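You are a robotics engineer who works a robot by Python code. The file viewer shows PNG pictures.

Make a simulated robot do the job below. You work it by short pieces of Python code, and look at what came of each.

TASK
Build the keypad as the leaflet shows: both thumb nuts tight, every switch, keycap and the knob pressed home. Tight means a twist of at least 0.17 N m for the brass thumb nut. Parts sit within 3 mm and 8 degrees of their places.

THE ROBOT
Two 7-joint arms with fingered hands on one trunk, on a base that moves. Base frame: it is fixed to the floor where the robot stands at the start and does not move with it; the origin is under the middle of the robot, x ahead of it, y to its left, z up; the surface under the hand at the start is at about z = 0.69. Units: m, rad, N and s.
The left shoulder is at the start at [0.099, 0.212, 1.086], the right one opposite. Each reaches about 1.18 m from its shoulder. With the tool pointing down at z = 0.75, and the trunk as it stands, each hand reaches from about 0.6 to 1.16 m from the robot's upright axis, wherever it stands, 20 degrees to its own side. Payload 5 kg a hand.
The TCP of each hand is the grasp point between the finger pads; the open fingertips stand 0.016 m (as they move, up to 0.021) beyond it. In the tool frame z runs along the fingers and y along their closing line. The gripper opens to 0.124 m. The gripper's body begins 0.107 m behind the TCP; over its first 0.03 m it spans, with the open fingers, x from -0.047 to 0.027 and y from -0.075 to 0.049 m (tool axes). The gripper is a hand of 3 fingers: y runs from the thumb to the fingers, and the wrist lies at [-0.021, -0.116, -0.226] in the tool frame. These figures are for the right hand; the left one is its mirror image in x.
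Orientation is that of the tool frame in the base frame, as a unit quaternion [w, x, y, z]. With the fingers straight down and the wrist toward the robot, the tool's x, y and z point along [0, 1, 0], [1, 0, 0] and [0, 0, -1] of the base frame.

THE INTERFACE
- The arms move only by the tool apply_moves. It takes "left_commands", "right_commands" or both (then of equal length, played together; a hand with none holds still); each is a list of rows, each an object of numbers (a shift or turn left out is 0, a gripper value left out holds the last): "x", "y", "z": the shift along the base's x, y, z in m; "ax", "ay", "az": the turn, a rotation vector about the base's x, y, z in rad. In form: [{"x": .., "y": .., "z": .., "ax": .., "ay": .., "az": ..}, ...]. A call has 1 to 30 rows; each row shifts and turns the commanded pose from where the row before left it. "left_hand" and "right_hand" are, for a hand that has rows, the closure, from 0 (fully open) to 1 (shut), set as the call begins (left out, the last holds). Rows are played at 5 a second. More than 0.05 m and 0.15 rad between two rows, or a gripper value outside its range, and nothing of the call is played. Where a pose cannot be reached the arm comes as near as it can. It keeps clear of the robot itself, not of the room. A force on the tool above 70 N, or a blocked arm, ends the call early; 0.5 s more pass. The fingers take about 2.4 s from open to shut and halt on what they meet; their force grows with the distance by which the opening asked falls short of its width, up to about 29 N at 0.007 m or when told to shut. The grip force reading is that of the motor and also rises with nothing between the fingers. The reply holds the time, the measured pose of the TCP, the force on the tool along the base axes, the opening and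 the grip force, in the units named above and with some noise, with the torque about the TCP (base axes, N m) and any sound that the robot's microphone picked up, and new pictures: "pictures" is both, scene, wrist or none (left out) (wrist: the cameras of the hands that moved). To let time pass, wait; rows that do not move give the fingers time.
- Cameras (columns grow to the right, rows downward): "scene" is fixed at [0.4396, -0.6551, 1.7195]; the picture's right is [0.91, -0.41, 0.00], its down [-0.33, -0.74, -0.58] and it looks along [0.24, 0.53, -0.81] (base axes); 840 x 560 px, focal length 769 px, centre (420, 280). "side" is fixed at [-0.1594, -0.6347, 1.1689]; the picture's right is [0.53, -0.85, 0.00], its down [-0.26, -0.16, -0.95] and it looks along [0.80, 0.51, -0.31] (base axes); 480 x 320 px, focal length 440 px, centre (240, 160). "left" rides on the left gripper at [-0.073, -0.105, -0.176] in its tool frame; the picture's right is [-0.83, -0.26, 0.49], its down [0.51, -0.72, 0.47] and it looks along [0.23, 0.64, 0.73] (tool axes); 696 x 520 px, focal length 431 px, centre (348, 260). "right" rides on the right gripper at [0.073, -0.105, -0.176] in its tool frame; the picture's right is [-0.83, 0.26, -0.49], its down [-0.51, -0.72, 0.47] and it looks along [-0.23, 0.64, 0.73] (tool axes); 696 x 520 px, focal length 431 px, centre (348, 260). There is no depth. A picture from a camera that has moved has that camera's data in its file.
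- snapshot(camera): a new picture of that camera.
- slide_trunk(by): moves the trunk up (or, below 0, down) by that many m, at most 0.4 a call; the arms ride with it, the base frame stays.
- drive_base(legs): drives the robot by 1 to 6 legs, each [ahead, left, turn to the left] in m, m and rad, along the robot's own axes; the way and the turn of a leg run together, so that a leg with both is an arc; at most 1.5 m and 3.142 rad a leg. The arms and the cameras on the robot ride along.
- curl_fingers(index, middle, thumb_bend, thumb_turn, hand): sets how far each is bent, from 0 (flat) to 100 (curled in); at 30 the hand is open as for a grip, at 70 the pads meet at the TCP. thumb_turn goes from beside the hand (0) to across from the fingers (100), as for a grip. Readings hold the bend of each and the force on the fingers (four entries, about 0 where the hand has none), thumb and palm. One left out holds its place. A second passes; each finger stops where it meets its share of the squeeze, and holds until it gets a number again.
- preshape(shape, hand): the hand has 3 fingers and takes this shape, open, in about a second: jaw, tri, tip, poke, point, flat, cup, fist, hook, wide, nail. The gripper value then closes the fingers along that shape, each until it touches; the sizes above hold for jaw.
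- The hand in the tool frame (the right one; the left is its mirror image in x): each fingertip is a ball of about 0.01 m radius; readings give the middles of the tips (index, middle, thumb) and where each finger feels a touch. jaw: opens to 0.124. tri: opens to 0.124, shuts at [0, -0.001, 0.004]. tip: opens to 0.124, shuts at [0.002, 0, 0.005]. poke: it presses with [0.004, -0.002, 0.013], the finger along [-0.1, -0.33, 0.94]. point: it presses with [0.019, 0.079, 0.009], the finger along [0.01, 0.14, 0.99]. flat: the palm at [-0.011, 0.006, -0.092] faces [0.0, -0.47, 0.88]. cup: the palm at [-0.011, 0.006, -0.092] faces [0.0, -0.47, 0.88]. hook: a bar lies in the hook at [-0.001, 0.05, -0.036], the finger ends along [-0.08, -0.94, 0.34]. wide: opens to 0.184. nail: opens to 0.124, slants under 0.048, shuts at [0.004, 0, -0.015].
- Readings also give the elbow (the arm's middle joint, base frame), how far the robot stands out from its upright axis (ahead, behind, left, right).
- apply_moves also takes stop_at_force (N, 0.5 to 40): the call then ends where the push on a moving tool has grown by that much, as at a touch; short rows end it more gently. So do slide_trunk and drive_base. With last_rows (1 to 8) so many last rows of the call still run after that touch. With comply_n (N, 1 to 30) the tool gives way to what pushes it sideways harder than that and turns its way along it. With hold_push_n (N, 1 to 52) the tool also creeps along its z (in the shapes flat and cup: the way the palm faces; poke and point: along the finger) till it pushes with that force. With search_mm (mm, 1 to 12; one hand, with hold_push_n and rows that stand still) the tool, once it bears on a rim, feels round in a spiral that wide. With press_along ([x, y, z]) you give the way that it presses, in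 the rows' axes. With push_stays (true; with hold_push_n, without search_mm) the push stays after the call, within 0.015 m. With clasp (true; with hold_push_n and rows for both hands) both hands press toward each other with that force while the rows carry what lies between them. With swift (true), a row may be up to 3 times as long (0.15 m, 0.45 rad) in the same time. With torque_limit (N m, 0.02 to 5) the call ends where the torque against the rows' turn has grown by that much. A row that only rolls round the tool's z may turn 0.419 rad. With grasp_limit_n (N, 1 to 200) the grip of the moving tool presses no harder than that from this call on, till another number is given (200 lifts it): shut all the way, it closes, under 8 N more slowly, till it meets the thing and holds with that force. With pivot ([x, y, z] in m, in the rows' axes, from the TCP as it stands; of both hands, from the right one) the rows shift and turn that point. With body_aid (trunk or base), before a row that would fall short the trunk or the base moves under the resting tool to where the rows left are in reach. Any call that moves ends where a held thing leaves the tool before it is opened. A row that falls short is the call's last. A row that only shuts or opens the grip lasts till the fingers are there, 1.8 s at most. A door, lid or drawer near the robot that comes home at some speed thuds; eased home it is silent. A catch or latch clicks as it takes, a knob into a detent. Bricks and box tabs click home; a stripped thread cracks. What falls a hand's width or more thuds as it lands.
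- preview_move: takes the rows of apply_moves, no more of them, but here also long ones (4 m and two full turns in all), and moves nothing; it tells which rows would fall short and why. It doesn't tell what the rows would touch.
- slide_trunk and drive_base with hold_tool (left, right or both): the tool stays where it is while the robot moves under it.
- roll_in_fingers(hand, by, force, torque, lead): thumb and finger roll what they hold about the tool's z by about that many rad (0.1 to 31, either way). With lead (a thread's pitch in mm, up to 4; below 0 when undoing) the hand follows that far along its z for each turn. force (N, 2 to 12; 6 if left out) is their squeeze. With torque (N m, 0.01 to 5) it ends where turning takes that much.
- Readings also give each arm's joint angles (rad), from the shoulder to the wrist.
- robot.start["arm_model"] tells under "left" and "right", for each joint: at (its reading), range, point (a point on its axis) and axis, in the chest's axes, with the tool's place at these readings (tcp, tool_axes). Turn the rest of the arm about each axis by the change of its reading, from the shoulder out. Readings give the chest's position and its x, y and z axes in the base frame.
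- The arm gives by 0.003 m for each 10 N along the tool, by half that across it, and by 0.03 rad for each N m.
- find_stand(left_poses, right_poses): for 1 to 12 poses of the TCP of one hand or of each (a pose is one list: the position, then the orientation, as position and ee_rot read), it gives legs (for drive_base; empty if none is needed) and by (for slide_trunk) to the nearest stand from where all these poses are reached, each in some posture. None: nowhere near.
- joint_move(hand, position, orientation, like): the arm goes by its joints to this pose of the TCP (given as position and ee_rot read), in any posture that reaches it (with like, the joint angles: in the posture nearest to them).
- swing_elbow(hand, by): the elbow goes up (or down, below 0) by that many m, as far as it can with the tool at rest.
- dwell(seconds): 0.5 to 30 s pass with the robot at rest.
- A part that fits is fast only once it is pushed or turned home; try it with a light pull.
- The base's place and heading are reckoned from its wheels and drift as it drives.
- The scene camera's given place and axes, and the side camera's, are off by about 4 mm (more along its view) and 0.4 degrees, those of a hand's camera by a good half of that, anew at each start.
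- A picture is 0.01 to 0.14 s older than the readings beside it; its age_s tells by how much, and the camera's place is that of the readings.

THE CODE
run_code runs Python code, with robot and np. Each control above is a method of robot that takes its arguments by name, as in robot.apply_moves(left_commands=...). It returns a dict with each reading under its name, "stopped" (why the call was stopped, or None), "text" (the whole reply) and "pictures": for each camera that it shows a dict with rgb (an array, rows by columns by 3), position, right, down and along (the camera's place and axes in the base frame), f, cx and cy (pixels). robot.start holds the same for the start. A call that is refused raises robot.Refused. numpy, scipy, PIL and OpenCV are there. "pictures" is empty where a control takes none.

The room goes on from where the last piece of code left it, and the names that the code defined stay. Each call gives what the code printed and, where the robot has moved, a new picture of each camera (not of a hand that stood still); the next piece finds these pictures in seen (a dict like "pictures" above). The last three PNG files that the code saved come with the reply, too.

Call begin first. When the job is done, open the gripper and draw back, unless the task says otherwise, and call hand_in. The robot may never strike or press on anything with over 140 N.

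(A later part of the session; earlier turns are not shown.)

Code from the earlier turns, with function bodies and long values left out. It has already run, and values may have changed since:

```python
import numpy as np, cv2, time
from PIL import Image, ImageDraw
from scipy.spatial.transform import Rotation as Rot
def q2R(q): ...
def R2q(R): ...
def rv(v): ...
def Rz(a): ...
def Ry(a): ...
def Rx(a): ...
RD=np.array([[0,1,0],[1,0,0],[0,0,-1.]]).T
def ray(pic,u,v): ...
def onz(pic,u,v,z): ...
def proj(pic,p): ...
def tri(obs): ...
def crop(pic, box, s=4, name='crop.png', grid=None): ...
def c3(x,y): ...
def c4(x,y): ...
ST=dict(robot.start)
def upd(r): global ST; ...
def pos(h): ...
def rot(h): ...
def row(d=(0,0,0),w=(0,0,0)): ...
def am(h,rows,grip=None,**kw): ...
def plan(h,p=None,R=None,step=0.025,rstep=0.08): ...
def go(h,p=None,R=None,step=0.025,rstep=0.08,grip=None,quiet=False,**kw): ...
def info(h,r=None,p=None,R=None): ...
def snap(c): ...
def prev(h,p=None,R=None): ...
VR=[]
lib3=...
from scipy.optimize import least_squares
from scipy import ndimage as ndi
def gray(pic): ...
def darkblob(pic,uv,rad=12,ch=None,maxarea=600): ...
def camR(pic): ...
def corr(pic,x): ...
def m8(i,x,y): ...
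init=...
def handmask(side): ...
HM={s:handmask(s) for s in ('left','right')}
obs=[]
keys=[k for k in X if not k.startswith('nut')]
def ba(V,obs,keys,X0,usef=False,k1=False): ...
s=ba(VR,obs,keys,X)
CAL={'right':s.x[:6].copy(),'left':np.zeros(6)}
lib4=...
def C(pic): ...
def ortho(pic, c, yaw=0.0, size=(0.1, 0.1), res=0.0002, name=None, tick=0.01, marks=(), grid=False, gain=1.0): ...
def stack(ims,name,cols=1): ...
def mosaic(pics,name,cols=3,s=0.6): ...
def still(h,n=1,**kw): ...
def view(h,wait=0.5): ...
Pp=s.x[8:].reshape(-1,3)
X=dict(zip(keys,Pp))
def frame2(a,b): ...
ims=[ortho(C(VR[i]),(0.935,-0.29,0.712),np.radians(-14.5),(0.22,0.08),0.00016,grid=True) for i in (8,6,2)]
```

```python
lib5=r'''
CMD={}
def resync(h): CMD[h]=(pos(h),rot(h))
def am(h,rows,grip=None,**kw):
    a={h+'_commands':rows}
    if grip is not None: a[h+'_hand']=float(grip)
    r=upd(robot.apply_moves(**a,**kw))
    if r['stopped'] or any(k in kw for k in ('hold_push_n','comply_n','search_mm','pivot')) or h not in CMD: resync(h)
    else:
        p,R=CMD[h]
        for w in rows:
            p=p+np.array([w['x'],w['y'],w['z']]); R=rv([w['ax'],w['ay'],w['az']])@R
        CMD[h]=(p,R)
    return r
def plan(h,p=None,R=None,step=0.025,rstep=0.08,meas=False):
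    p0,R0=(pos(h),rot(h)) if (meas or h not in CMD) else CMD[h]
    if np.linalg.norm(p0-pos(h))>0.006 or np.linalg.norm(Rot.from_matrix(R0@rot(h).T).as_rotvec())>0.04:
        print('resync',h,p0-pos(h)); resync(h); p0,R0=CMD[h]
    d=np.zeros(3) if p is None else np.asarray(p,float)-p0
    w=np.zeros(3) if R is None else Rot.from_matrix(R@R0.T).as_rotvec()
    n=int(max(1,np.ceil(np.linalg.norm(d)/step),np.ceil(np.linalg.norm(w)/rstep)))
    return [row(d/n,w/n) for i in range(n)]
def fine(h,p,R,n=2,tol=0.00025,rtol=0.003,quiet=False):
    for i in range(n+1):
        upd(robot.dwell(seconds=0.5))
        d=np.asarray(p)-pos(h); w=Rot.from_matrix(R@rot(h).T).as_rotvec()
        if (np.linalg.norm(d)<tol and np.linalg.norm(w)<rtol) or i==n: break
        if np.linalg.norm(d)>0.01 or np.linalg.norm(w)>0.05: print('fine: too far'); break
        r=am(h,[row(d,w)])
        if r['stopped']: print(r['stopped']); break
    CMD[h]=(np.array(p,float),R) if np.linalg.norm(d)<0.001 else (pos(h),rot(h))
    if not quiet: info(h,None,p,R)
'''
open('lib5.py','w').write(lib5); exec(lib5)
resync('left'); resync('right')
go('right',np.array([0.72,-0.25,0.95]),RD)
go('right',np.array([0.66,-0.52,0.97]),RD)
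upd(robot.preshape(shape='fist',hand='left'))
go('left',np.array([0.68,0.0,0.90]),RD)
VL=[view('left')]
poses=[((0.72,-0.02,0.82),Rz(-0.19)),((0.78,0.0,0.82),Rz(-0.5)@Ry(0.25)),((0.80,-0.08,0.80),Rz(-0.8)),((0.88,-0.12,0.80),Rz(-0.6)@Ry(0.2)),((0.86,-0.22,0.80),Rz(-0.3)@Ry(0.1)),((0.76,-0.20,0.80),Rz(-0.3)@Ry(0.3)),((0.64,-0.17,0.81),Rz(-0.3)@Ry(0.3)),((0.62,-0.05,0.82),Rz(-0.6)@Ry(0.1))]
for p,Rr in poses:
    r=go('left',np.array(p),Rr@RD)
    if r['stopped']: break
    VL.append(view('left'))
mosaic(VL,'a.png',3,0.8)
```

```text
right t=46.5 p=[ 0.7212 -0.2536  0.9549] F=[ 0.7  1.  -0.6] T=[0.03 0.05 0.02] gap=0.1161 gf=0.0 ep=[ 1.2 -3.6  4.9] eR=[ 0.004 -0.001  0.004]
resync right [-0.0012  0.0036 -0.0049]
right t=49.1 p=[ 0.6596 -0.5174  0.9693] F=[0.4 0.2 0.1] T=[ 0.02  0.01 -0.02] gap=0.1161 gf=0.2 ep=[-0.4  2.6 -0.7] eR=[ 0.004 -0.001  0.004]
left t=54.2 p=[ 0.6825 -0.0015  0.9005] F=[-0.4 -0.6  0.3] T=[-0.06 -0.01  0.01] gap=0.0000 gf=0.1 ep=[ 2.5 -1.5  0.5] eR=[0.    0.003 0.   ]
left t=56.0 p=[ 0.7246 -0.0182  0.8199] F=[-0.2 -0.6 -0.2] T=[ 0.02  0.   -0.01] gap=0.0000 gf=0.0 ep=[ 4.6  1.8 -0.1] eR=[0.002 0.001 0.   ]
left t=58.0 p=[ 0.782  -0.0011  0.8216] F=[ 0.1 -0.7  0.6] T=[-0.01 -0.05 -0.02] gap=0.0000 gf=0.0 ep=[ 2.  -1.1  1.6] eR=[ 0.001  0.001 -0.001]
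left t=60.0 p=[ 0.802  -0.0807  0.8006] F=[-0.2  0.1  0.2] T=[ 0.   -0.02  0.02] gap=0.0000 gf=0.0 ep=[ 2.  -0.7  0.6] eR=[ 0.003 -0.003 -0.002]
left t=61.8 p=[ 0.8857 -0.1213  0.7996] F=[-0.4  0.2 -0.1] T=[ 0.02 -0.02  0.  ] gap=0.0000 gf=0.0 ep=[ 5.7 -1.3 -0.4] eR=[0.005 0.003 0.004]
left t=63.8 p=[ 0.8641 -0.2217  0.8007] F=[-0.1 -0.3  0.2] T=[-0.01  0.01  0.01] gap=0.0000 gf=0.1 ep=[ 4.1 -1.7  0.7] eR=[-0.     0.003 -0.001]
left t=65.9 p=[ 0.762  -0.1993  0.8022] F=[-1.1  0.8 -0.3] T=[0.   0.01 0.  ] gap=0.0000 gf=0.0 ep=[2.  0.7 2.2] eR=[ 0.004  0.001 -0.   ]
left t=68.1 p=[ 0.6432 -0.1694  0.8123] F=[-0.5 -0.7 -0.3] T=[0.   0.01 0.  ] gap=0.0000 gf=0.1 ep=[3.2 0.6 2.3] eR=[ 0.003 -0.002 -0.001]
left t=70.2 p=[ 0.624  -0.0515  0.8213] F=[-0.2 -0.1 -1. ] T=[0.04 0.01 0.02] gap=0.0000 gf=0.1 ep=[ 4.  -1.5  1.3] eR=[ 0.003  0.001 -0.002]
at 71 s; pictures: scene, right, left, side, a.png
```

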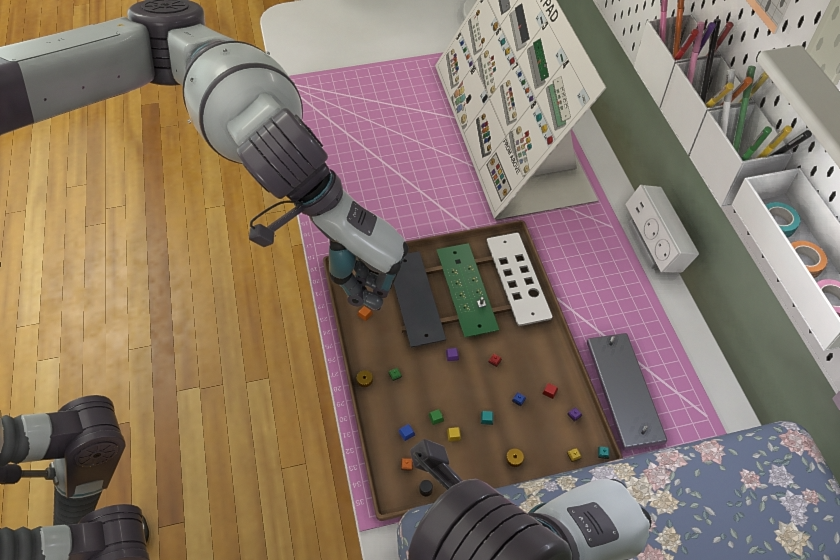

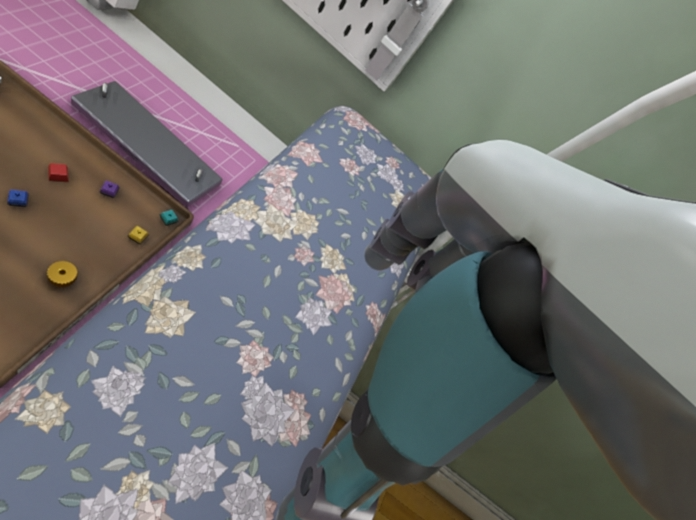

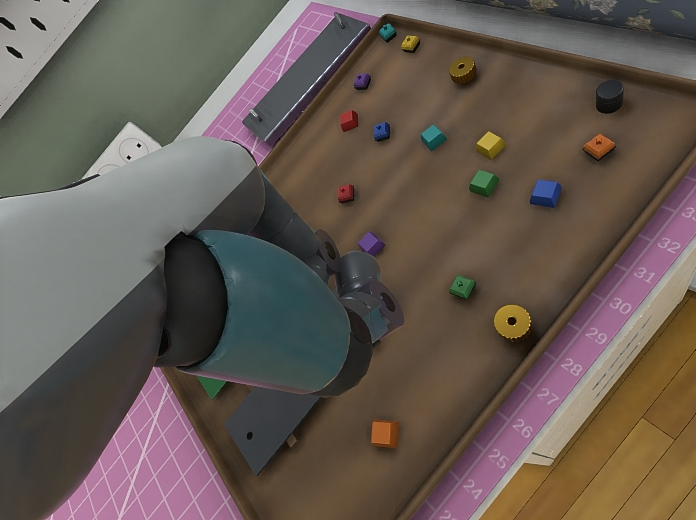

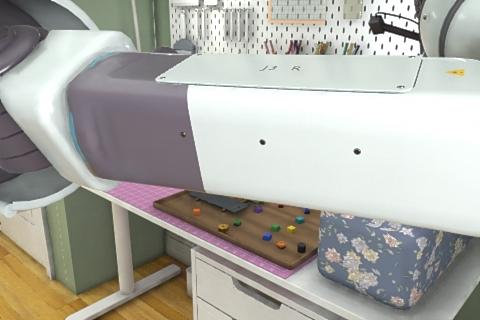

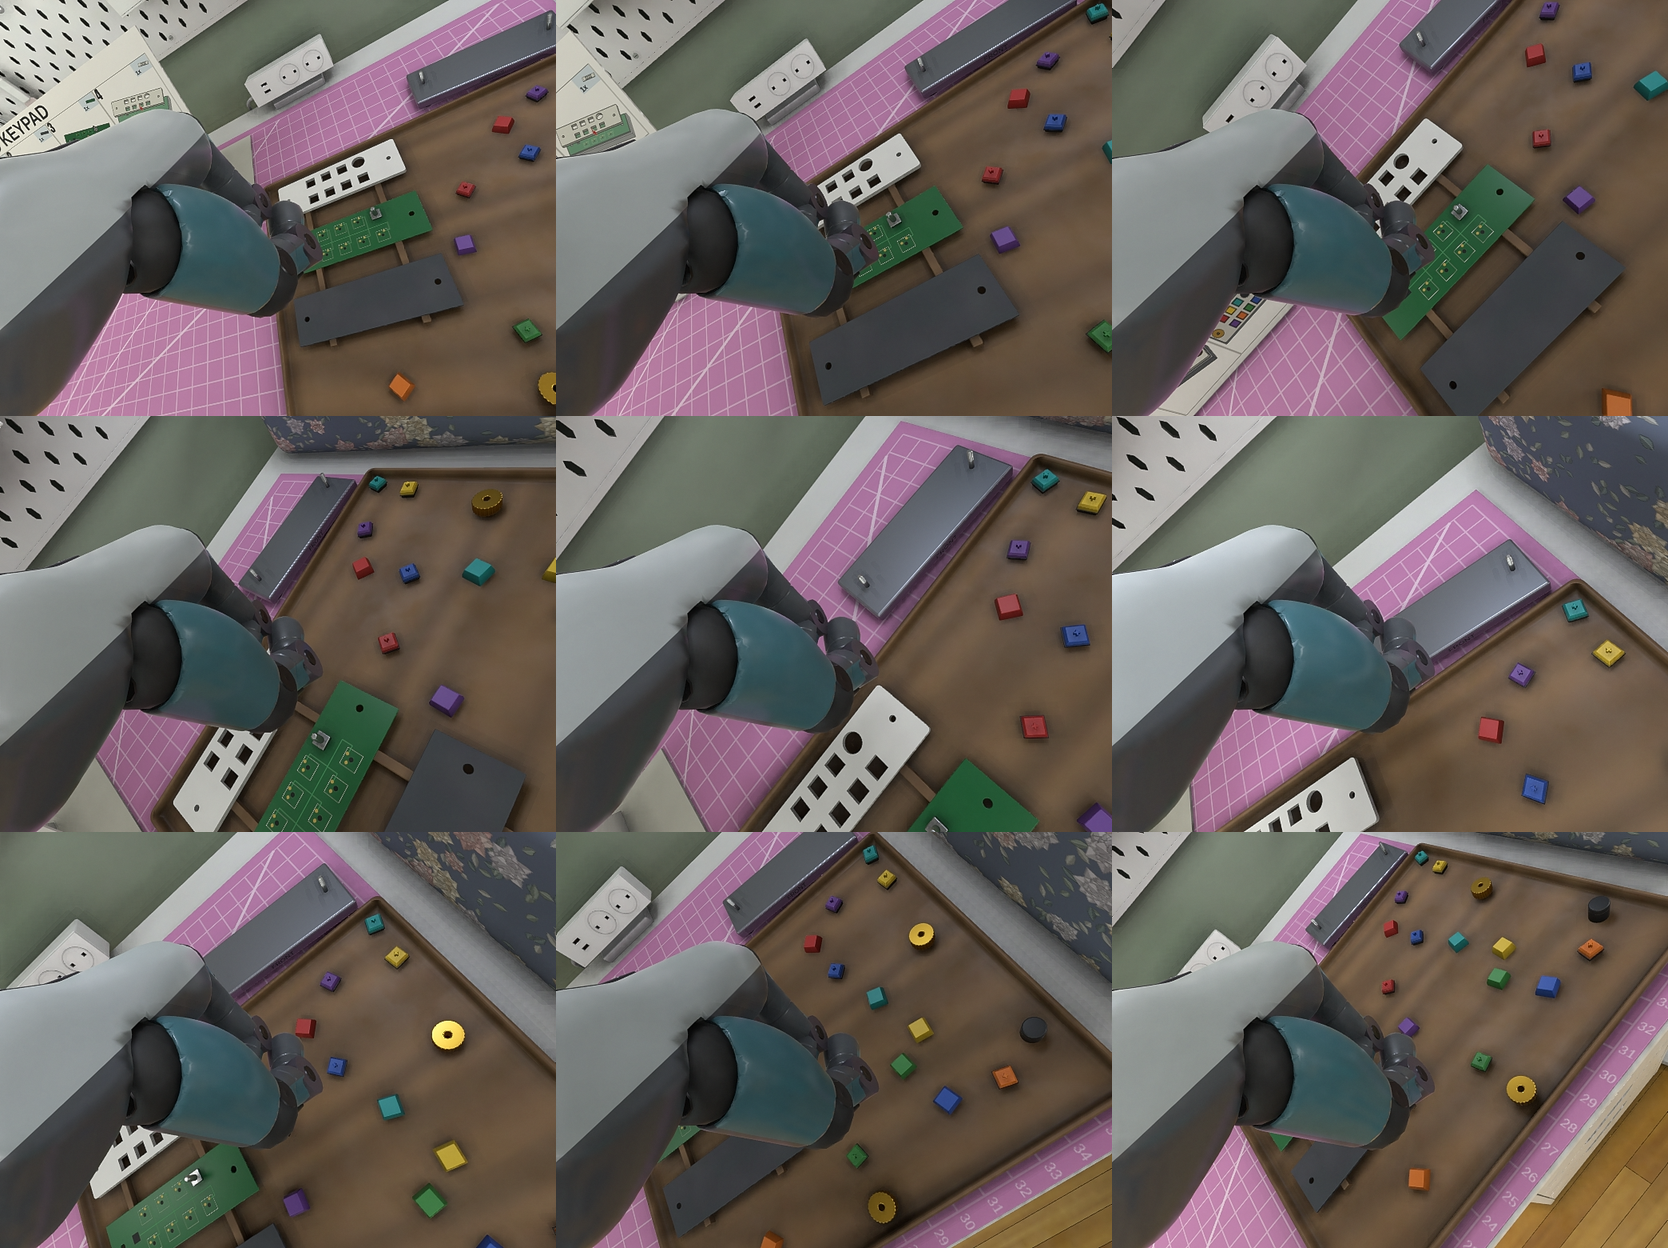

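```python
X['nut1']=np.array([0.589,-0.121,0.711]); X['nut2']=np.array([0.734,-0.320,0.711])
def findobs(V,X,side,keys):
    obs=[]
    for i,pic in enumerate(V):
        for k in keys:
            uv=proj(C(pic),X[k])
            if not(0<uv[0]<696 and 0<uv[1]<520): continue
            if side=='left' and uv[0]<415 and 135<uv[1]<405: continue
            if side=='right' and HM['right'][int(uv[1]),int(uv[0])]: continue
            b=darkblob(pic,uv,11 if not k.startswith('nut') else 8)
            if b is not None and np.linalg.norm(b[:2]-uv)<9: obs.append((i,k,b[0],b[1]))
    return obs
keys2=list(X.keys())
oL=findobs(VL,X,'left',keys2); oR=findobs(VR,X,'right',keys2); print(len(oL),len(oR))
def ba2(sets,keys,X0,pervw=0.0):
    nv=sum(len(V) for V,o in sets)
    def res(x):
        Ps=x[12:12+3*len(keys)].reshape(-1,3); dv=x[12+3*len(keys):].reshape(-1,6); out=[]; j=0
        for si,(V,obs) in enumerate(sets):
            Vc=[corr(corr(v,x[6*si:6*si+6]),dv[j+i]) for i,v in enumerate(V)]; j+=len(V)
            for i,k,u,v in obs: out+=list(proj(Vc[i],Ps[keys.index(k)])-[u,v])
        for si in range(2): out+=list(x[6*si:6*si+3]/0.003*0.25)+list(x[6*si+3:6*si+6]/0.005*0.25)
        out+=list((dv/np.array([0.0004]*3+[0.001]*3)*0.25).ravel())
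        return np.array(out)
    x0=np.r_[np.zeros(12),np.concatenate([X0[k] for k in keys]),np.zeros(6*nv)]
    return least_squares(res,x0,loss='soft_l1',f_scale=0.5,x_scale=0.001)
s=ba2([(VL,oL),(VR,oR)],keys2,X)
print(s.x[:6],s.x[6:12]); Pp=s.x[12:12+3*len(keys2)].reshape(-1,3); print(dict(zip(keys2,Pp)))
print(np.round(s.x[12+3*len(keys2):].reshape(-1,6)*1000,2))
for o,e in zip(oL+oR,s.fun.reshape(-1,2)): print(o[0],o[1],np.round(e,1),end='; ')
crop(VL[5],(540,200,696,490),5,'a.png'); crop(VL[4],(520,30,696,280),5,'b.png'); crop(VL[8],(430,60,640,350),4,'c.png')
```

```text
25 40
[-0.0006 -0.0016 -0.0011 -0.0011  0.0018  0.0016] [-0.001  -0.004  -0.0011 -0.0027  0.0031  0.0028]
{'fo1': array([0.7307, 0.0553, 0.7086]), 'fo2': array([ 0.7036, -0.09  ,  0.7089]), 'pc1': array([0.8137, 0.0385, 0.707 ]), 'pc2': array([ 0.7866, -0.107 ,  0.7072]), 'pl1': array([0.899 , 0.0228, 0.7105]), 'pl2': array([ 0.8719, -0.1227,  0.7106]), 'nut1': array([ 0.5896, -0.1206,  0.7118]), 'nut2': array([ 0.7347, -0.32  ,  0.712 ])}
[[-0.56  0.01  0.13  0.05 -1.62  0.05]
 [ 0.23 -0.14 -0.18  0.2   0.7   0.33]
 [-0.16  0.08 -0.48 -0.5  -0.21 -0.43]
 [ 0.46 -0.43  1.37  1.06  0.87  0.47]
 [ 0.1   0.27 -0.12 -0.62  0.12 -0.2 ]
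 [-0.2   0.13 -0.09 -0.32 -0.38  0.15]
 [-0.07  0.24 -0.18 -0.71 -0.18 -0.31]
 [ 0.42  0.08  0.43  0.16  1.26  0.07]
 [-0.25 -0.32 -0.27  0.73 -0.56 -0.07]
 [-0.06  0.35 -0.19 -0.83 -0.19 -0.04]
 [ 0.27 -0.15 -0.29  0.28  0.74 -0.12]
 [-0.23 -0.09  0.39  0.11 -0.52 -0.49]
 [-0.25  0.12  0.13  0.01 -0.48  0.14]
 [ 0.11 -0.01  0.04  0.07  0.25 -0.12]
 [ 0.44 -0.15  0.52  0.22  1.47  0.47]
 [ 0.01  0.12 -0.02 -0.2   0.   -0.15]
 [ 0.15  0.07  0.1  -0.22  0.43 -0.17]
 [-0.16 -0.48 -0.49  0.66 -0.71  0.66]
 [-0.26  0.12 -0.17 -0.25 -0.63 -0.04]]
0 fo2 [-0.   0.1]; 0 pc2 [-0.1 -0. ]; 0 pl2 [-0. -0.]; 1 fo1 [-0.1  0. ]; 1 fo2 [ 0.  -0.1]; 1 pc2 [0. 0.]; 1 pl2 [ 0.2 -0. ]; 2 fo1 [0.  0.2]; 2 fo2 [ 0.1 -0. ]; 2 pc2 [-0.2 -0.1]; 3 fo2 [-0.1 -0.2]; 3 pc2 [-0.  0.]; 3 pl1 [ 0.1 -0.1]; 3 nut2 [0.2 0.2]; 4 pc2 [ 0.1 -0.1]; 4 pl2 [-0.1  0.2]; 5 pl2 [-0.1  0. ]; 6 pc2 [-0.   0.1]; 6 nut2 [-0.  -0.1]; 7 fo1 [ 0.1 -0.1]; 7 nut1 [0. 0.]; 7 nut2 [-0.   0.1]; 8 fo1 [-0.1  0. ]; 8 nut1 [ 0. -0.]; 8 nut2 [-0.  -0.1]; 0 fo2 [-0.1 -0. ]; 0 pc1 [-0.1  0. ]; 0 pc2 [0.1 0.1]; 0 pl1 [-0.  -0.1]; 0 pl2 [0.1 0.1]; 1 fo1 [-0.1  0.1]; 1 fo2 [-0.  -0.1]; 1 pc1 [0. 0.]; 1 pc2 [0.2 0. ]; 1 nut1 [-0.2  0. ]; 1 nut2 [ 0.2 -0. ]; 2 fo1 [ 0.1 -0. ]; 2 fo2 [0.  0.1]; 2 pc1 [-0.2  0. ]; 2 pc2 [-0.   0.1]; 2 pl2 [-0.   0.1]; 2 nut1 [ 0.  -0.2]; 3 fo1 [0.1 0. ]; 3 fo2 [-0.2  0.1]; 3 pc1 [ 0.1 -0.1]; 3 pc2 [-0.1  0.2]; 3 pl1 [-0.  -0.1]; 3 pl2 [0. 0.]; 3 nut2 [ 0.  -0.2]; 4 fo2 [-0.   0.1]; 4 pc1 [0.1 0.1]; 4 pc2 [-0.  -0.1]; 4 pl1 [ 0.  -0.1]; 4 pl2 [-0. -0.]; 5 fo2 [-0.  -0.2]; 5 pc2 [0.  0.1]; 5 pl2 [0.1 0.1]; 6 pl2 [0. 0.]; 7 pc2 [-0. -0.]; 7 pl1 [-0.   0.1]; 7 pl2 [0.1 0. ]; 8 pl2 [-0.1 -0.2]; 8 nut2 [0.1 0.1]; 9 pc2 [-0.   0.1]; 9 pl2 [-0.1 -0. ];
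at 71 s; pictures: a.png, b.png, c.png
```

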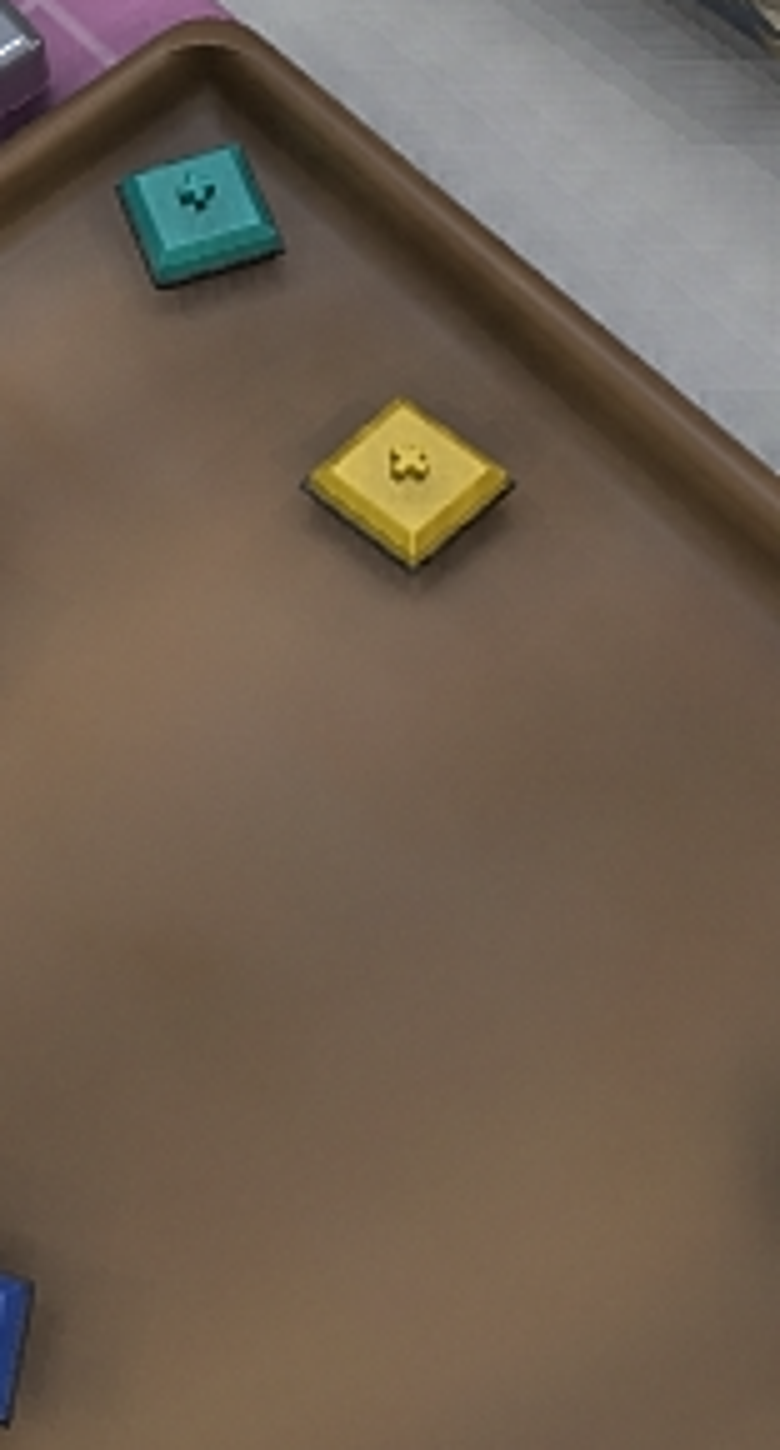

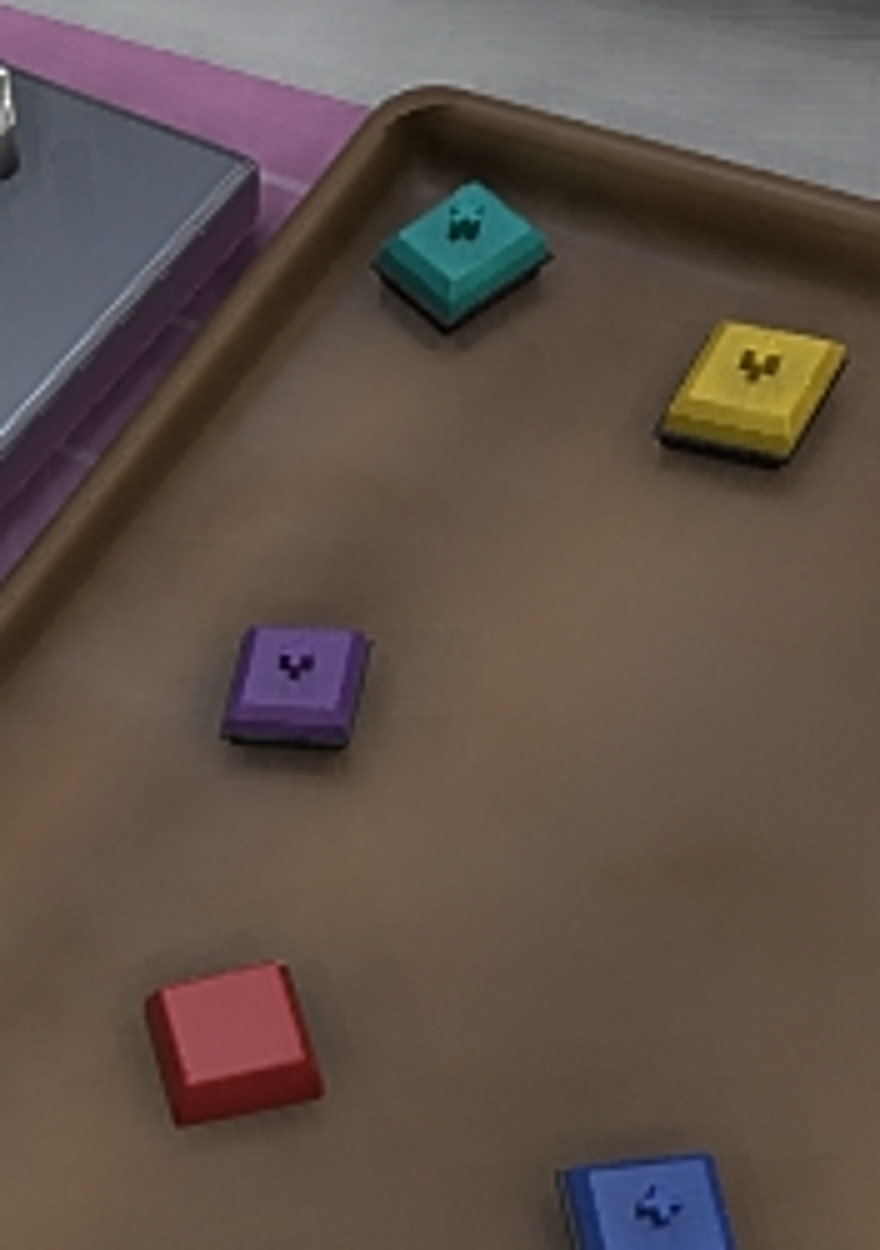

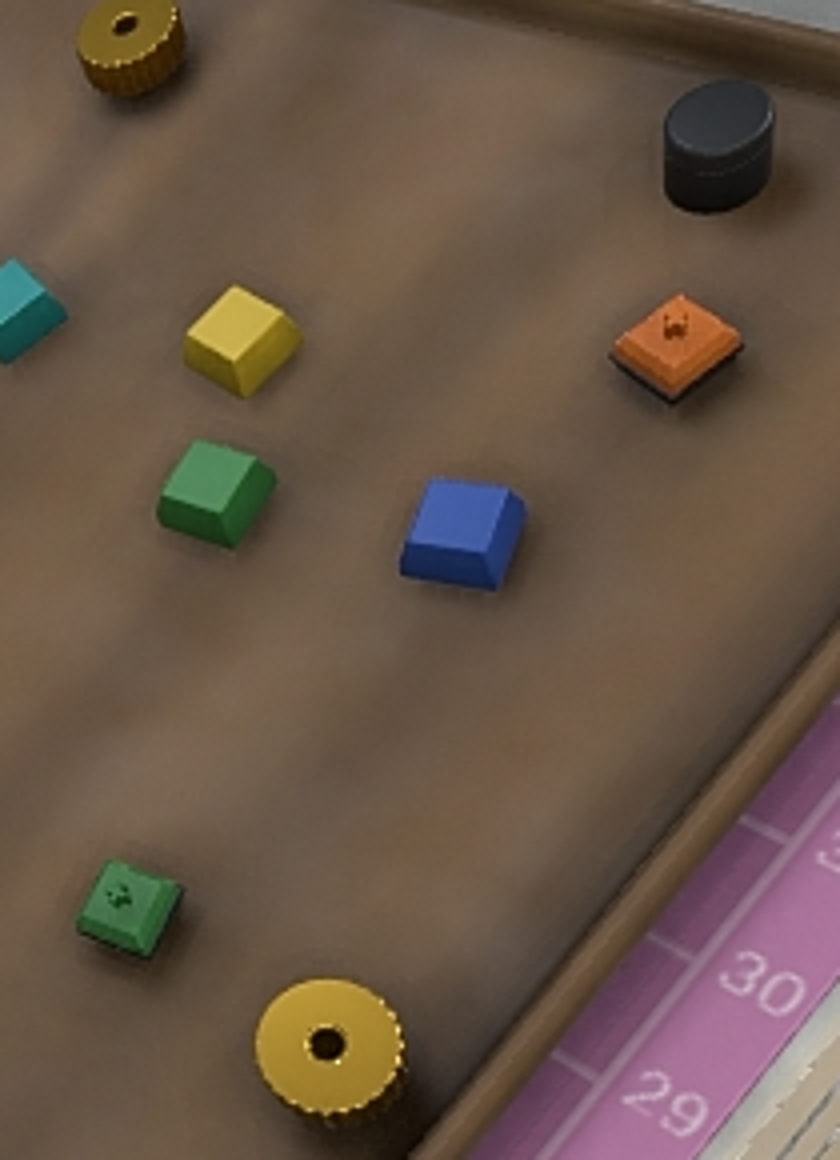

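```python
CAL={'left':s.x[:6].copy(),'right':s.x[6:12].copy()}; X=dict(zip(keys2,Pp))
TAB={}
pics=[]
go('left',np.array([0.66,0.05,0.88]),Rz(-0.3)@RD)
for shp in ['jaw','tri','tip','nail']:
    upd(robot.preshape(shape=shp,hand='left')); TAB[shp]=[]
    for g in [0.3,0.45,0.55,0.65,0.75,0.8,0.85,0.9,1.0]:
        still('left',3,grip=g)
        TAB[shp].append((g,ST['left_finger_gap'],np.array(ST['left_fingertips'])))
        print(shp,g,ST['left_finger_gap'],ST['left_fingertips'],ST['left_bend'],ST['left_grasp_force'])
        if (shp in('jaw','tri') and g==0.55) or (shp in('tip','nail') and g in (0.75,0.85)): pics.append(view('left'))
mosaic(pics,'a.png',3,0.8)
```

```text
left t=74.3 p=[0.6633 0.0494 0.8841] F=[0.7 1.4 0. ] T=[ 0.01  0.04 -0.01] gap=0.0000 gf=0.1 ep=[ 3.3 -0.6  4.1] eR=[0.003 0.002 0.001]
jaw 0.3 0.0852 [[-0.0081, 0.0532, 0.0053], [0.0155, 0.0534, 0.005], [0.0, -0.0537, 0.0039]] [42.0, 42.0, 43.0, 99.0] 0.1
jaw 0.45 0.0668 [[-0.0078, 0.0424, 0.0042], [0.0151, 0.0432, 0.0047], [-0.0004, -0.0444, 0.0041]] [48.0, 48.0, 49.0, 100.0] 0.1
jaw 0.55 0.0557 [[-0.0085, 0.0379, 0.0049], [0.0148, 0.0374, 0.0046], [-0.0001, -0.0391, 0.0042]] [52.0, 52.0, 52.0, 100.0] 0.0
jaw 0.65 0.0443 [[-0.0078, 0.0323, 0.0044], [0.0155, 0.0311, 0.0059], [-0.0004, -0.0328, 0.0031]] [56.0, 56.0, 55.0, 100.0] 0.1
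jaw 0.75 0.0302 [[-0.0078, 0.025, 0.0047], [0.015, 0.0238, 0.0046], [-0.0005, -0.0262, 0.0046]] [60.0, 60.0, 61.0, 100.0] 0.0
jaw 0.8 0.0233 [[-0.0074, 0.0231, 0.0041], [0.0158, 0.0216, 0.0055], [0.0001, -0.0228, 0.0037]] [62.0, 62.0, 63.0, 100.0] 0.0
jaw 0.85 0.0174 [[-0.0076, 0.0177, 0.0049], [0.0162, 0.0193, 0.0033], [0.0002, -0.0196, 0.0045]] [65.0, 64.0, 65.0, 100.0] 0.2
jaw 0.9 0.0126 [[-0.008, 0.0159, 0.0055], [0.0165, 0.0157, 0.005], [-0.0002, -0.0169, 0.0029]] [66.0, 66.0, 66.0, 100.0] 0.1
jaw 1.0 0.0001 [[-0.0093, 0.0072, 0.004], [0.0149, 0.0028, 0.0018], [0.0002, -0.004, 0.0021]] [71.0, 72.0, 71.0, 100.0] 29.1
tri 0.3 0.0865 [[-0.0121, 0.0523, 0.0055], [0.0116, 0.0537, 0.005], [-0.0002, -0.0535, 0.0028]] [42.0, 42.0, 43.0, 99.0] 0.0
tri 0.45 0.0679 [[-0.0122, 0.0442, 0.0048], [0.0116, 0.0447, 0.0055], [0.0002, -0.0449, 0.0043]] [48.0, 48.0, 48.0, 100.0] 0.1
tri 0.55 0.0561 [[-0.0119, 0.0365, 0.0052], [0.0119, 0.0382, 0.0049], [-0.0002, -0.0391, 0.0029]] [52.0, 52.0, 51.0, 100.0] 0.1
tri 0.65 0.0419 [[-0.0118, 0.0311, 0.0051], [0.0118, 0.0308, 0.0058], [-0.0001, -0.0326, 0.0038]] [56.0, 56.0, 57.0, 100.0] 0.0
tri 0.75 0.0307 [[-0.0114, 0.025, 0.0049], [0.0113, 0.0247, 0.0045], [-0.0002, -0.0259, 0.0025]] [59.0, 60.0, 60.0, 100.0] 0.0
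tri 0.8 0.0249 [[-0.0122, 0.0224, 0.0051], [0.0123, 0.0219, 0.0043], [0.0003, -0.023, 0.0024]] [62.0, 62.0, 62.0, 100.0] 0.1
tri 0.85 0.0185 [[-0.0115, 0.0188, 0.0045], [0.011, 0.0193, 0.0048], [0.0001, -0.0203, 0.0028]] [63.0, 64.0, 64.0, 100.0] 0.0
tri 0.9 0.0135 [[-0.0121, 0.0159, 0.0045], [0.012, 0.0163, 0.0053], [0.0004, -0.0171, 0.0032]] [66.0, 65.0, 66.0, 100.0] 0.0
tri 1.0 0.0 [[-0.0114, 0.0044, 0.0051], [0.0124, 0.0033, 0.0038], [-0.0001, -0.0053, 0.0024]] [71.0, 71.0, 71.0, 100.0] 29.1
tip 0.3 0.0846 [[0.0001, 0.0527, 0.0047], [0.0128, -0.0037, -0.0574], [0.0001, -0.0539, 0.0042]] [42.0, 93.0, 43.0, 99.0] 0.0
tip 0.45 0.0674 [[0.0008, 0.0434, 0.0052], [0.0128, -0.0037, -0.0574], [0.0005, -0.0449, 0.0037]] [47.0, 93.0, 48.0, 100.0] 0.0
tip 0.55 0.0554 [[-0.0003, 0.0373, 0.0056], [0.0139, -0.0038, -0.0555], [-0.0003, -0.0393, 0.0041]] [52.0, 93.0, 52.0, 100.0] 0.0
tip 0.65 0.043 [[-0.002, 0.031, 0.0054], [0.0134, -0.0037, -0.0564], [-0.0003, -0.0326, 0.0026]] [56.0, 93.0, 57.0, 100.0] 0.1
tip 0.75 0.0308 [[-0.002, 0.0247, 0.0046], [0.0134, -0.0037, -0.0564], [-0.0004, -0.0258, 0.0027]] [59.0, 93.0, 60.0, 100.0] 0.1
tip 0.8 0.0218 [[-0.002, 0.0221, 0.0053], [0.0131, -0.0041, -0.0573], [0.0006, -0.0233, 0.0039]] [61.0, 93.0, 62.0, 100.0] 0.0
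tip 0.85 0.0186 [[-0.0018, 0.0196, 0.0058], [0.0133, -0.0047, -0.0559], [0.0004, -0.0198, 0.0038]] [63.0, 93.0, 64.0, 100.0] 0.0
tip 0.9 0.0111 [[-0.0025, 0.0161, 0.005], [0.0128, -0.0048, -0.0565], [0.0004, -0.0173, 0.0042]] [65.0, 93.0, 67.0, 100.0] 0.1
tip 1.0 0.0 [[-0.004, 0.0074, 0.0046], [0.0129, -0.0051, -0.0637], [0.001, -0.0065, 0.0031]] [69.0, 97.0, 70.0, 100.0] 28.6
nail 0.3 0.0831 [[0.0006, 0.0533, 0.0051], [0.0133, -0.0038, -0.0571], [0.0, -0.0539, 0.0031]] [41.0, 93.0, 44.0, 100.0] 0.0
nail 0.45 0.0699 [[-0.0013, 0.0411, 0.0022], [0.0133, -0.0038, -0.0571], [-0.0004, -0.0433, 0.003]] [50.0, 93.0, 50.0, 100.0] 0.1
nail 0.55 0.0559 [[-0.002, 0.0367, -0.0076], [0.0133, -0.0038, -0.0571], [-0.0005, -0.0384, -0.01]] [58.0, 93.0, 43.0, 100.0] 0.0
nail 0.65 0.0428 [[-0.0036, 0.031, -0.0156], [0.0133, -0.0038, -0.0571], [-0.0037, -0.0332, -0.016]] [67.0, 93.0, 47.0, 100.0] 0.0
nail 0.75 0.0301 [[-0.0034, 0.0252, -0.0149], [0.0133, -0.0038, -0.0571], [-0.0022, -0.0253, -0.0158]] [71.0, 93.0, 50.0, 100.0] 0.1
nail 0.8 0.0254 [[-0.0051, 0.0221, -0.0153], [0.0133, -0.0038, -0.0571], [-0.0029, -0.0227, -0.017]] [72.0, 93.0, 50.0, 100.0] 0.0
nail 0.85 0.0169 [[-0.0051, 0.0194, -0.0135], [0.0133, -0.0038, -0.0571], [-0.0034, -0.0202, -0.0171]] [72.0, 93.0, 50.0, 100.0] 0.0
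nail 0.9 0.0112 [[-0.0066, 0.0166, -0.0138], [0.0133, -0.0038, -0.0571], [-0.0041, -0.0173, -0.0165]] [73.0, 93.0, 50.0, 100.0] 0.0
nail 1.0 0.0 [[-0.0073, 0.0046, -0.0149], [0.0128, -0.0051, -0.0635], [-0.0025, -0.0082, -0.0168]] [76.0, 96.0, 56.0, 100.0] 28.5
at 130 s; pictures: scene, left, side, a.png
```

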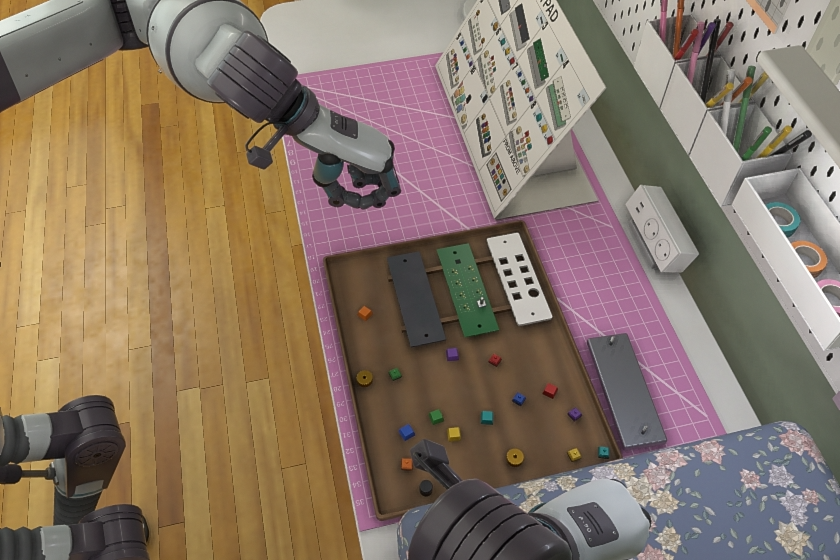

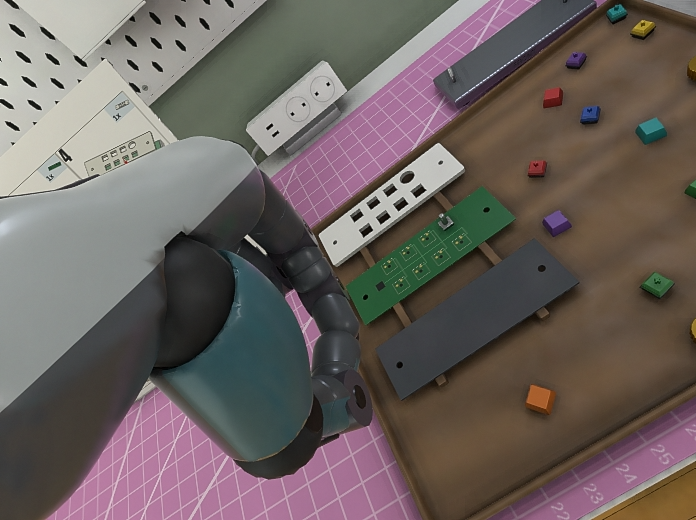

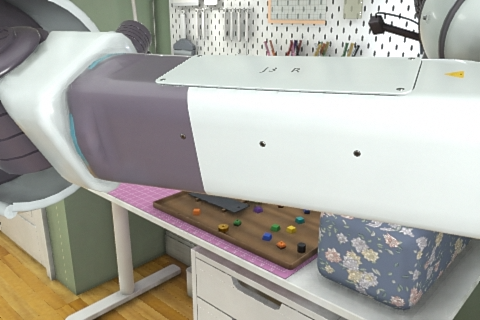

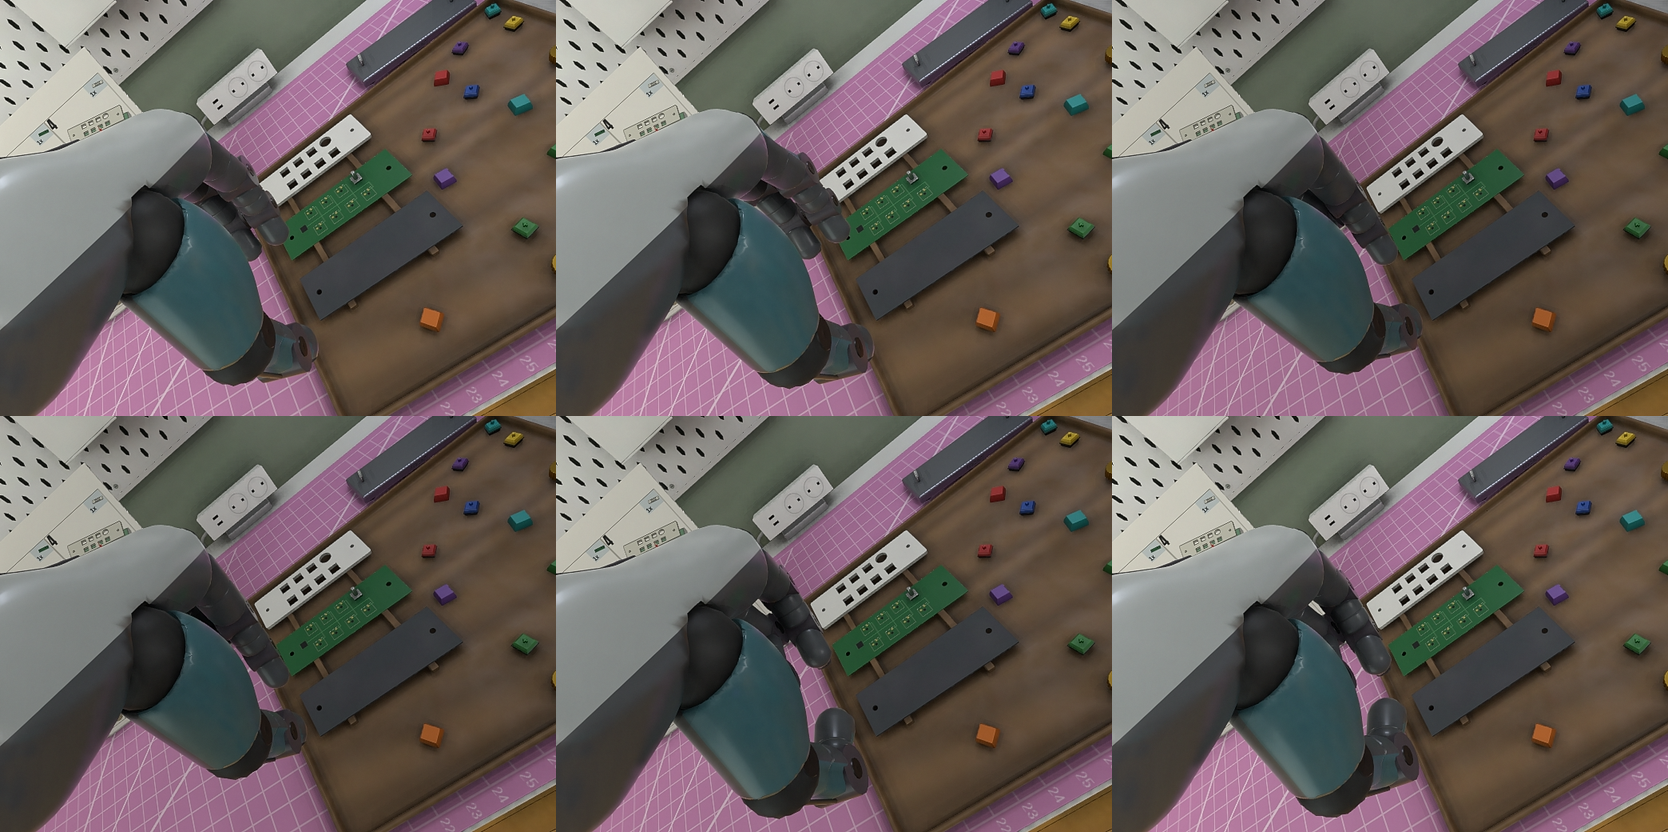

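```python
lib6=r'''
CAMT={'left':np.array([-0.073,-0.105,-0.176]),'right':np.array([0.073,-0.105,-0.176])}
def obspose(h,T,d,az,el,uv,roll=0.):
    # tool pose so that camera h sees T at pixel uv from distance d, view azimuth az, el below horizontal
    Ct=CAMR[h]
    r=Ct@np.array([(uv[0]-348)/431.4,(uv[1]-260)/431.4,1]); r/=np.linalg.norm(r)
    v=np.array([np.cos(az)*np.cos(el),np.sin(az)*np.cos(el),-np.sin(el)])
    def f(x):
        R=Rz(x[0])@Ry(x[1])@Rx(roll)@RD
        return R@r-v
    x=least_squares(f,[az,-0.4]).x
    R=Rz(x[0])@Ry(x[1])@Rx(roll)@RD
    cp=np.asarray(T)-d*v
    p=cp-R@CAMT[h]
    w=p+R@np.array([0.021 if h=='left' else -0.021,-0.116,-0.226])
    print('yaw,pitch',np.degrees(x),'cam',cp,'tcp',p,'wrist',w)
    return p,R
'''
open('lib6.py','w').write(lib6); exec(lib6)
CAMR={'left':np.mean([v['R'].T@camR(v) for v in VL],0),'right':np.mean([v['R'].T@camR(v) for v in VR],0)}
print(CAMR, np.mean([v['R'].T@(v['position']-v['tcp']) for v in VL],0), np.mean([v['R'].T@(v['position']-v['tcp']) for v in VR],0))
T=np.array([0.74,-0.25,0.84])
p,R=obspose('left',T,0.2,np.radians(-80),np.radians(15),(580,300),roll=0.0)
prev('left',p,R)
p,R=obspose('left',T,0.2,np.radians(-80),np.radians(15),(580,300),roll=-0.5)
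prev('left',p,R)
```

```text
{'left': array([[-0.8299,  0.5073,  0.2321],
       [-0.2617, -0.7215,  0.641 ],
       [ 0.4926,  0.4712,  0.7316]]), 'right': array([[-0.8298, -0.5075, -0.2322],
       [ 0.2618, -0.7214,  0.6411],
       [-0.4929,  0.4712,  0.7315]])} [-0.073  -0.1054 -0.1755] [ 0.0729 -0.1059 -0.1754]
yaw,pitch [-71.2622 -52.2156] cam [ 0.7065 -0.0597  0.8918] tcp [ 0.8409 -0.2289  0.8669] wrist [0.7806 0.0143 0.9137]
every row is in reach
left fingertips at the last pose, as now bent (base frame): [[0.834, -0.224, 0.881], [0.837, -0.171, 0.908], [0.835, -0.213, 0.872]]
yaw,pitch [-44.0891 -44.2021] cam [ 0.7065 -0.0597  0.8918] tcp [ 0.8413 -0.2186  0.8292] wrist [0.7755 0.0216 0.8832]
every row is in reach
left fingertips at the last pose, as now bent (base frame): [[0.839, -0.213, 0.845], [0.846, -0.159, 0.867], [0.836, -0.203, 0.836]]
at 132 s; pictures: scene, side
```

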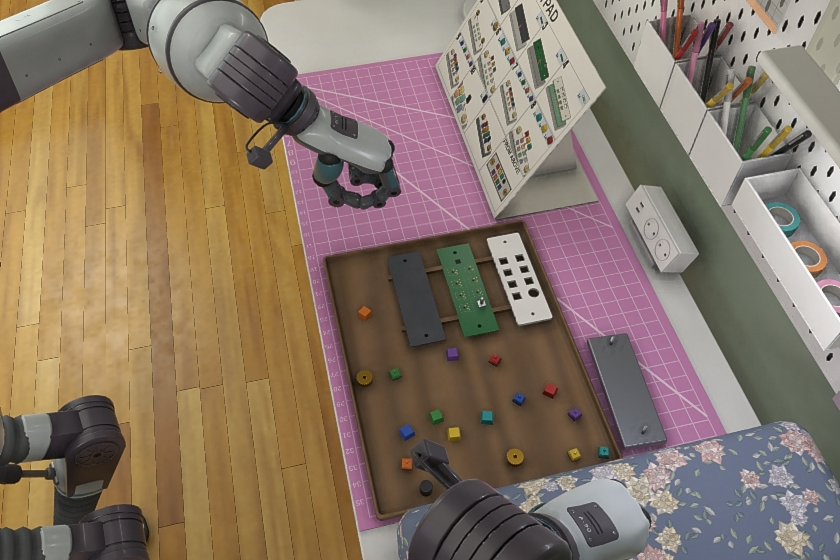

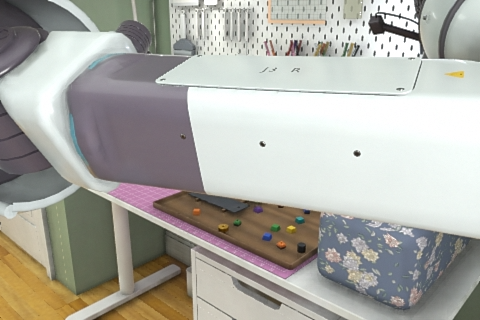

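```python
upd(robot.preshape(shape='fist',hand='left'))
p,R=obspose('left',T,0.26,np.radians(-85),np.radians(10),(560,300),roll=-0.1)
go('left',p,R)
go('right',np.array([0.72,-0.26,0.95]),RD,grip=0.8)
go('right',T,RD)
pics=[];ims=[]
for shp,g in [('nail',0.85),('nail',0.55),('tip',0.85),('tri',0.55),('poke',None),('jaw',0.55)]:
    upd(robot.preshape(shape=shp,hand='right'))
    if g is not None: still('right',3,grip=g)
    v=view('left'); pics.append(v); print(shp,g,ST['right_finger_gap'],ST['right_fingertips'])
    tips=pos('right')+np.array(ST['right_fingertips'])@rot('right').T
    v['rt']=tips
    im=crop(v,(420,130,696,400),2,None); d=ImageDraw.Draw(im)
    for t in tips:
        uv=proj(C(v),t); rr=0.01*431/((t-v['position'])@v['along'])*2; u=(uv[0]+.5-420)*2; w=(uv[1]+.5-130)*2
        d.ellipse([u-rr,w-rr,u+rr,w+rr],outline=(255,255,0))
    ims.append(im)
stack(ims,'a.png',3)
```

```text
yaw,pitch [-72.9635 -55.756 ] cam [0.7177 0.0051 0.8851] tcp [ 0.8318 -0.1795  0.8693] wrist [0.8003 0.0718 0.8988]
left t=140.2 p=[ 0.8343 -0.1795  0.8694] F=[ 0.3 -0.6  0. ] T=[0.01 0.02 0.  ] gap=0.0000 gf=0.0 ep=[ 2.5 -0.   0.1] eR=[-0.003 -0.     0.003]
right t=142.9 p=[ 0.7198 -0.2585  0.9472] F=[ 0.3 -0.7  0.4] T=[-0.01 -0.02  0.01] gap=0.0246 gf=0.0 ep=[-0.2  1.5 -2.8] eR=[-0.007  0.004  0.004]
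right t=144.4 p=[ 0.7396 -0.2483  0.8395] F=[-0.5 -0.4  0.3] T=[0.02 0.   0.  ] gap=0.0240 gf=0.0 ep=[-0.4  1.7 -0.5] eR=[-0.003  0.003  0.006]
nail 0.85 0.0178 [[0.0046, 0.0189, -0.0159], [-0.0132, -0.004, -0.0559], [0.0035, -0.0203, -0.015]]
nail 0.55 0.0558 [[0.0025, 0.0385, -0.0076], [-0.0123, -0.0039, -0.0572], [0.0011, -0.0386, -0.0098]]
tip 0.85 0.0176 [[0.0023, 0.0192, 0.0049], [-0.0123, -0.0039, -0.0572], [0.0001, -0.0202, 0.0036]]
tri 0.55 0.0558 [[0.0123, 0.0368, 0.0057], [-0.012, 0.0367, 0.0053], [0.0, -0.0393, 0.0034]]
poke None 0.0 [[0.005, 0.0019, 0.0046], [-0.0127, -0.004, -0.0563], [0.0082, -0.0041, -0.05]]
jaw 0.55 0.0559 [[0.008, 0.0373, 0.0045], [-0.0142, 0.0378, 0.0049], [0.0003, -0.0389, 0.0039]]
at 164 s; pictures: scene, right, left, side, a.png
```

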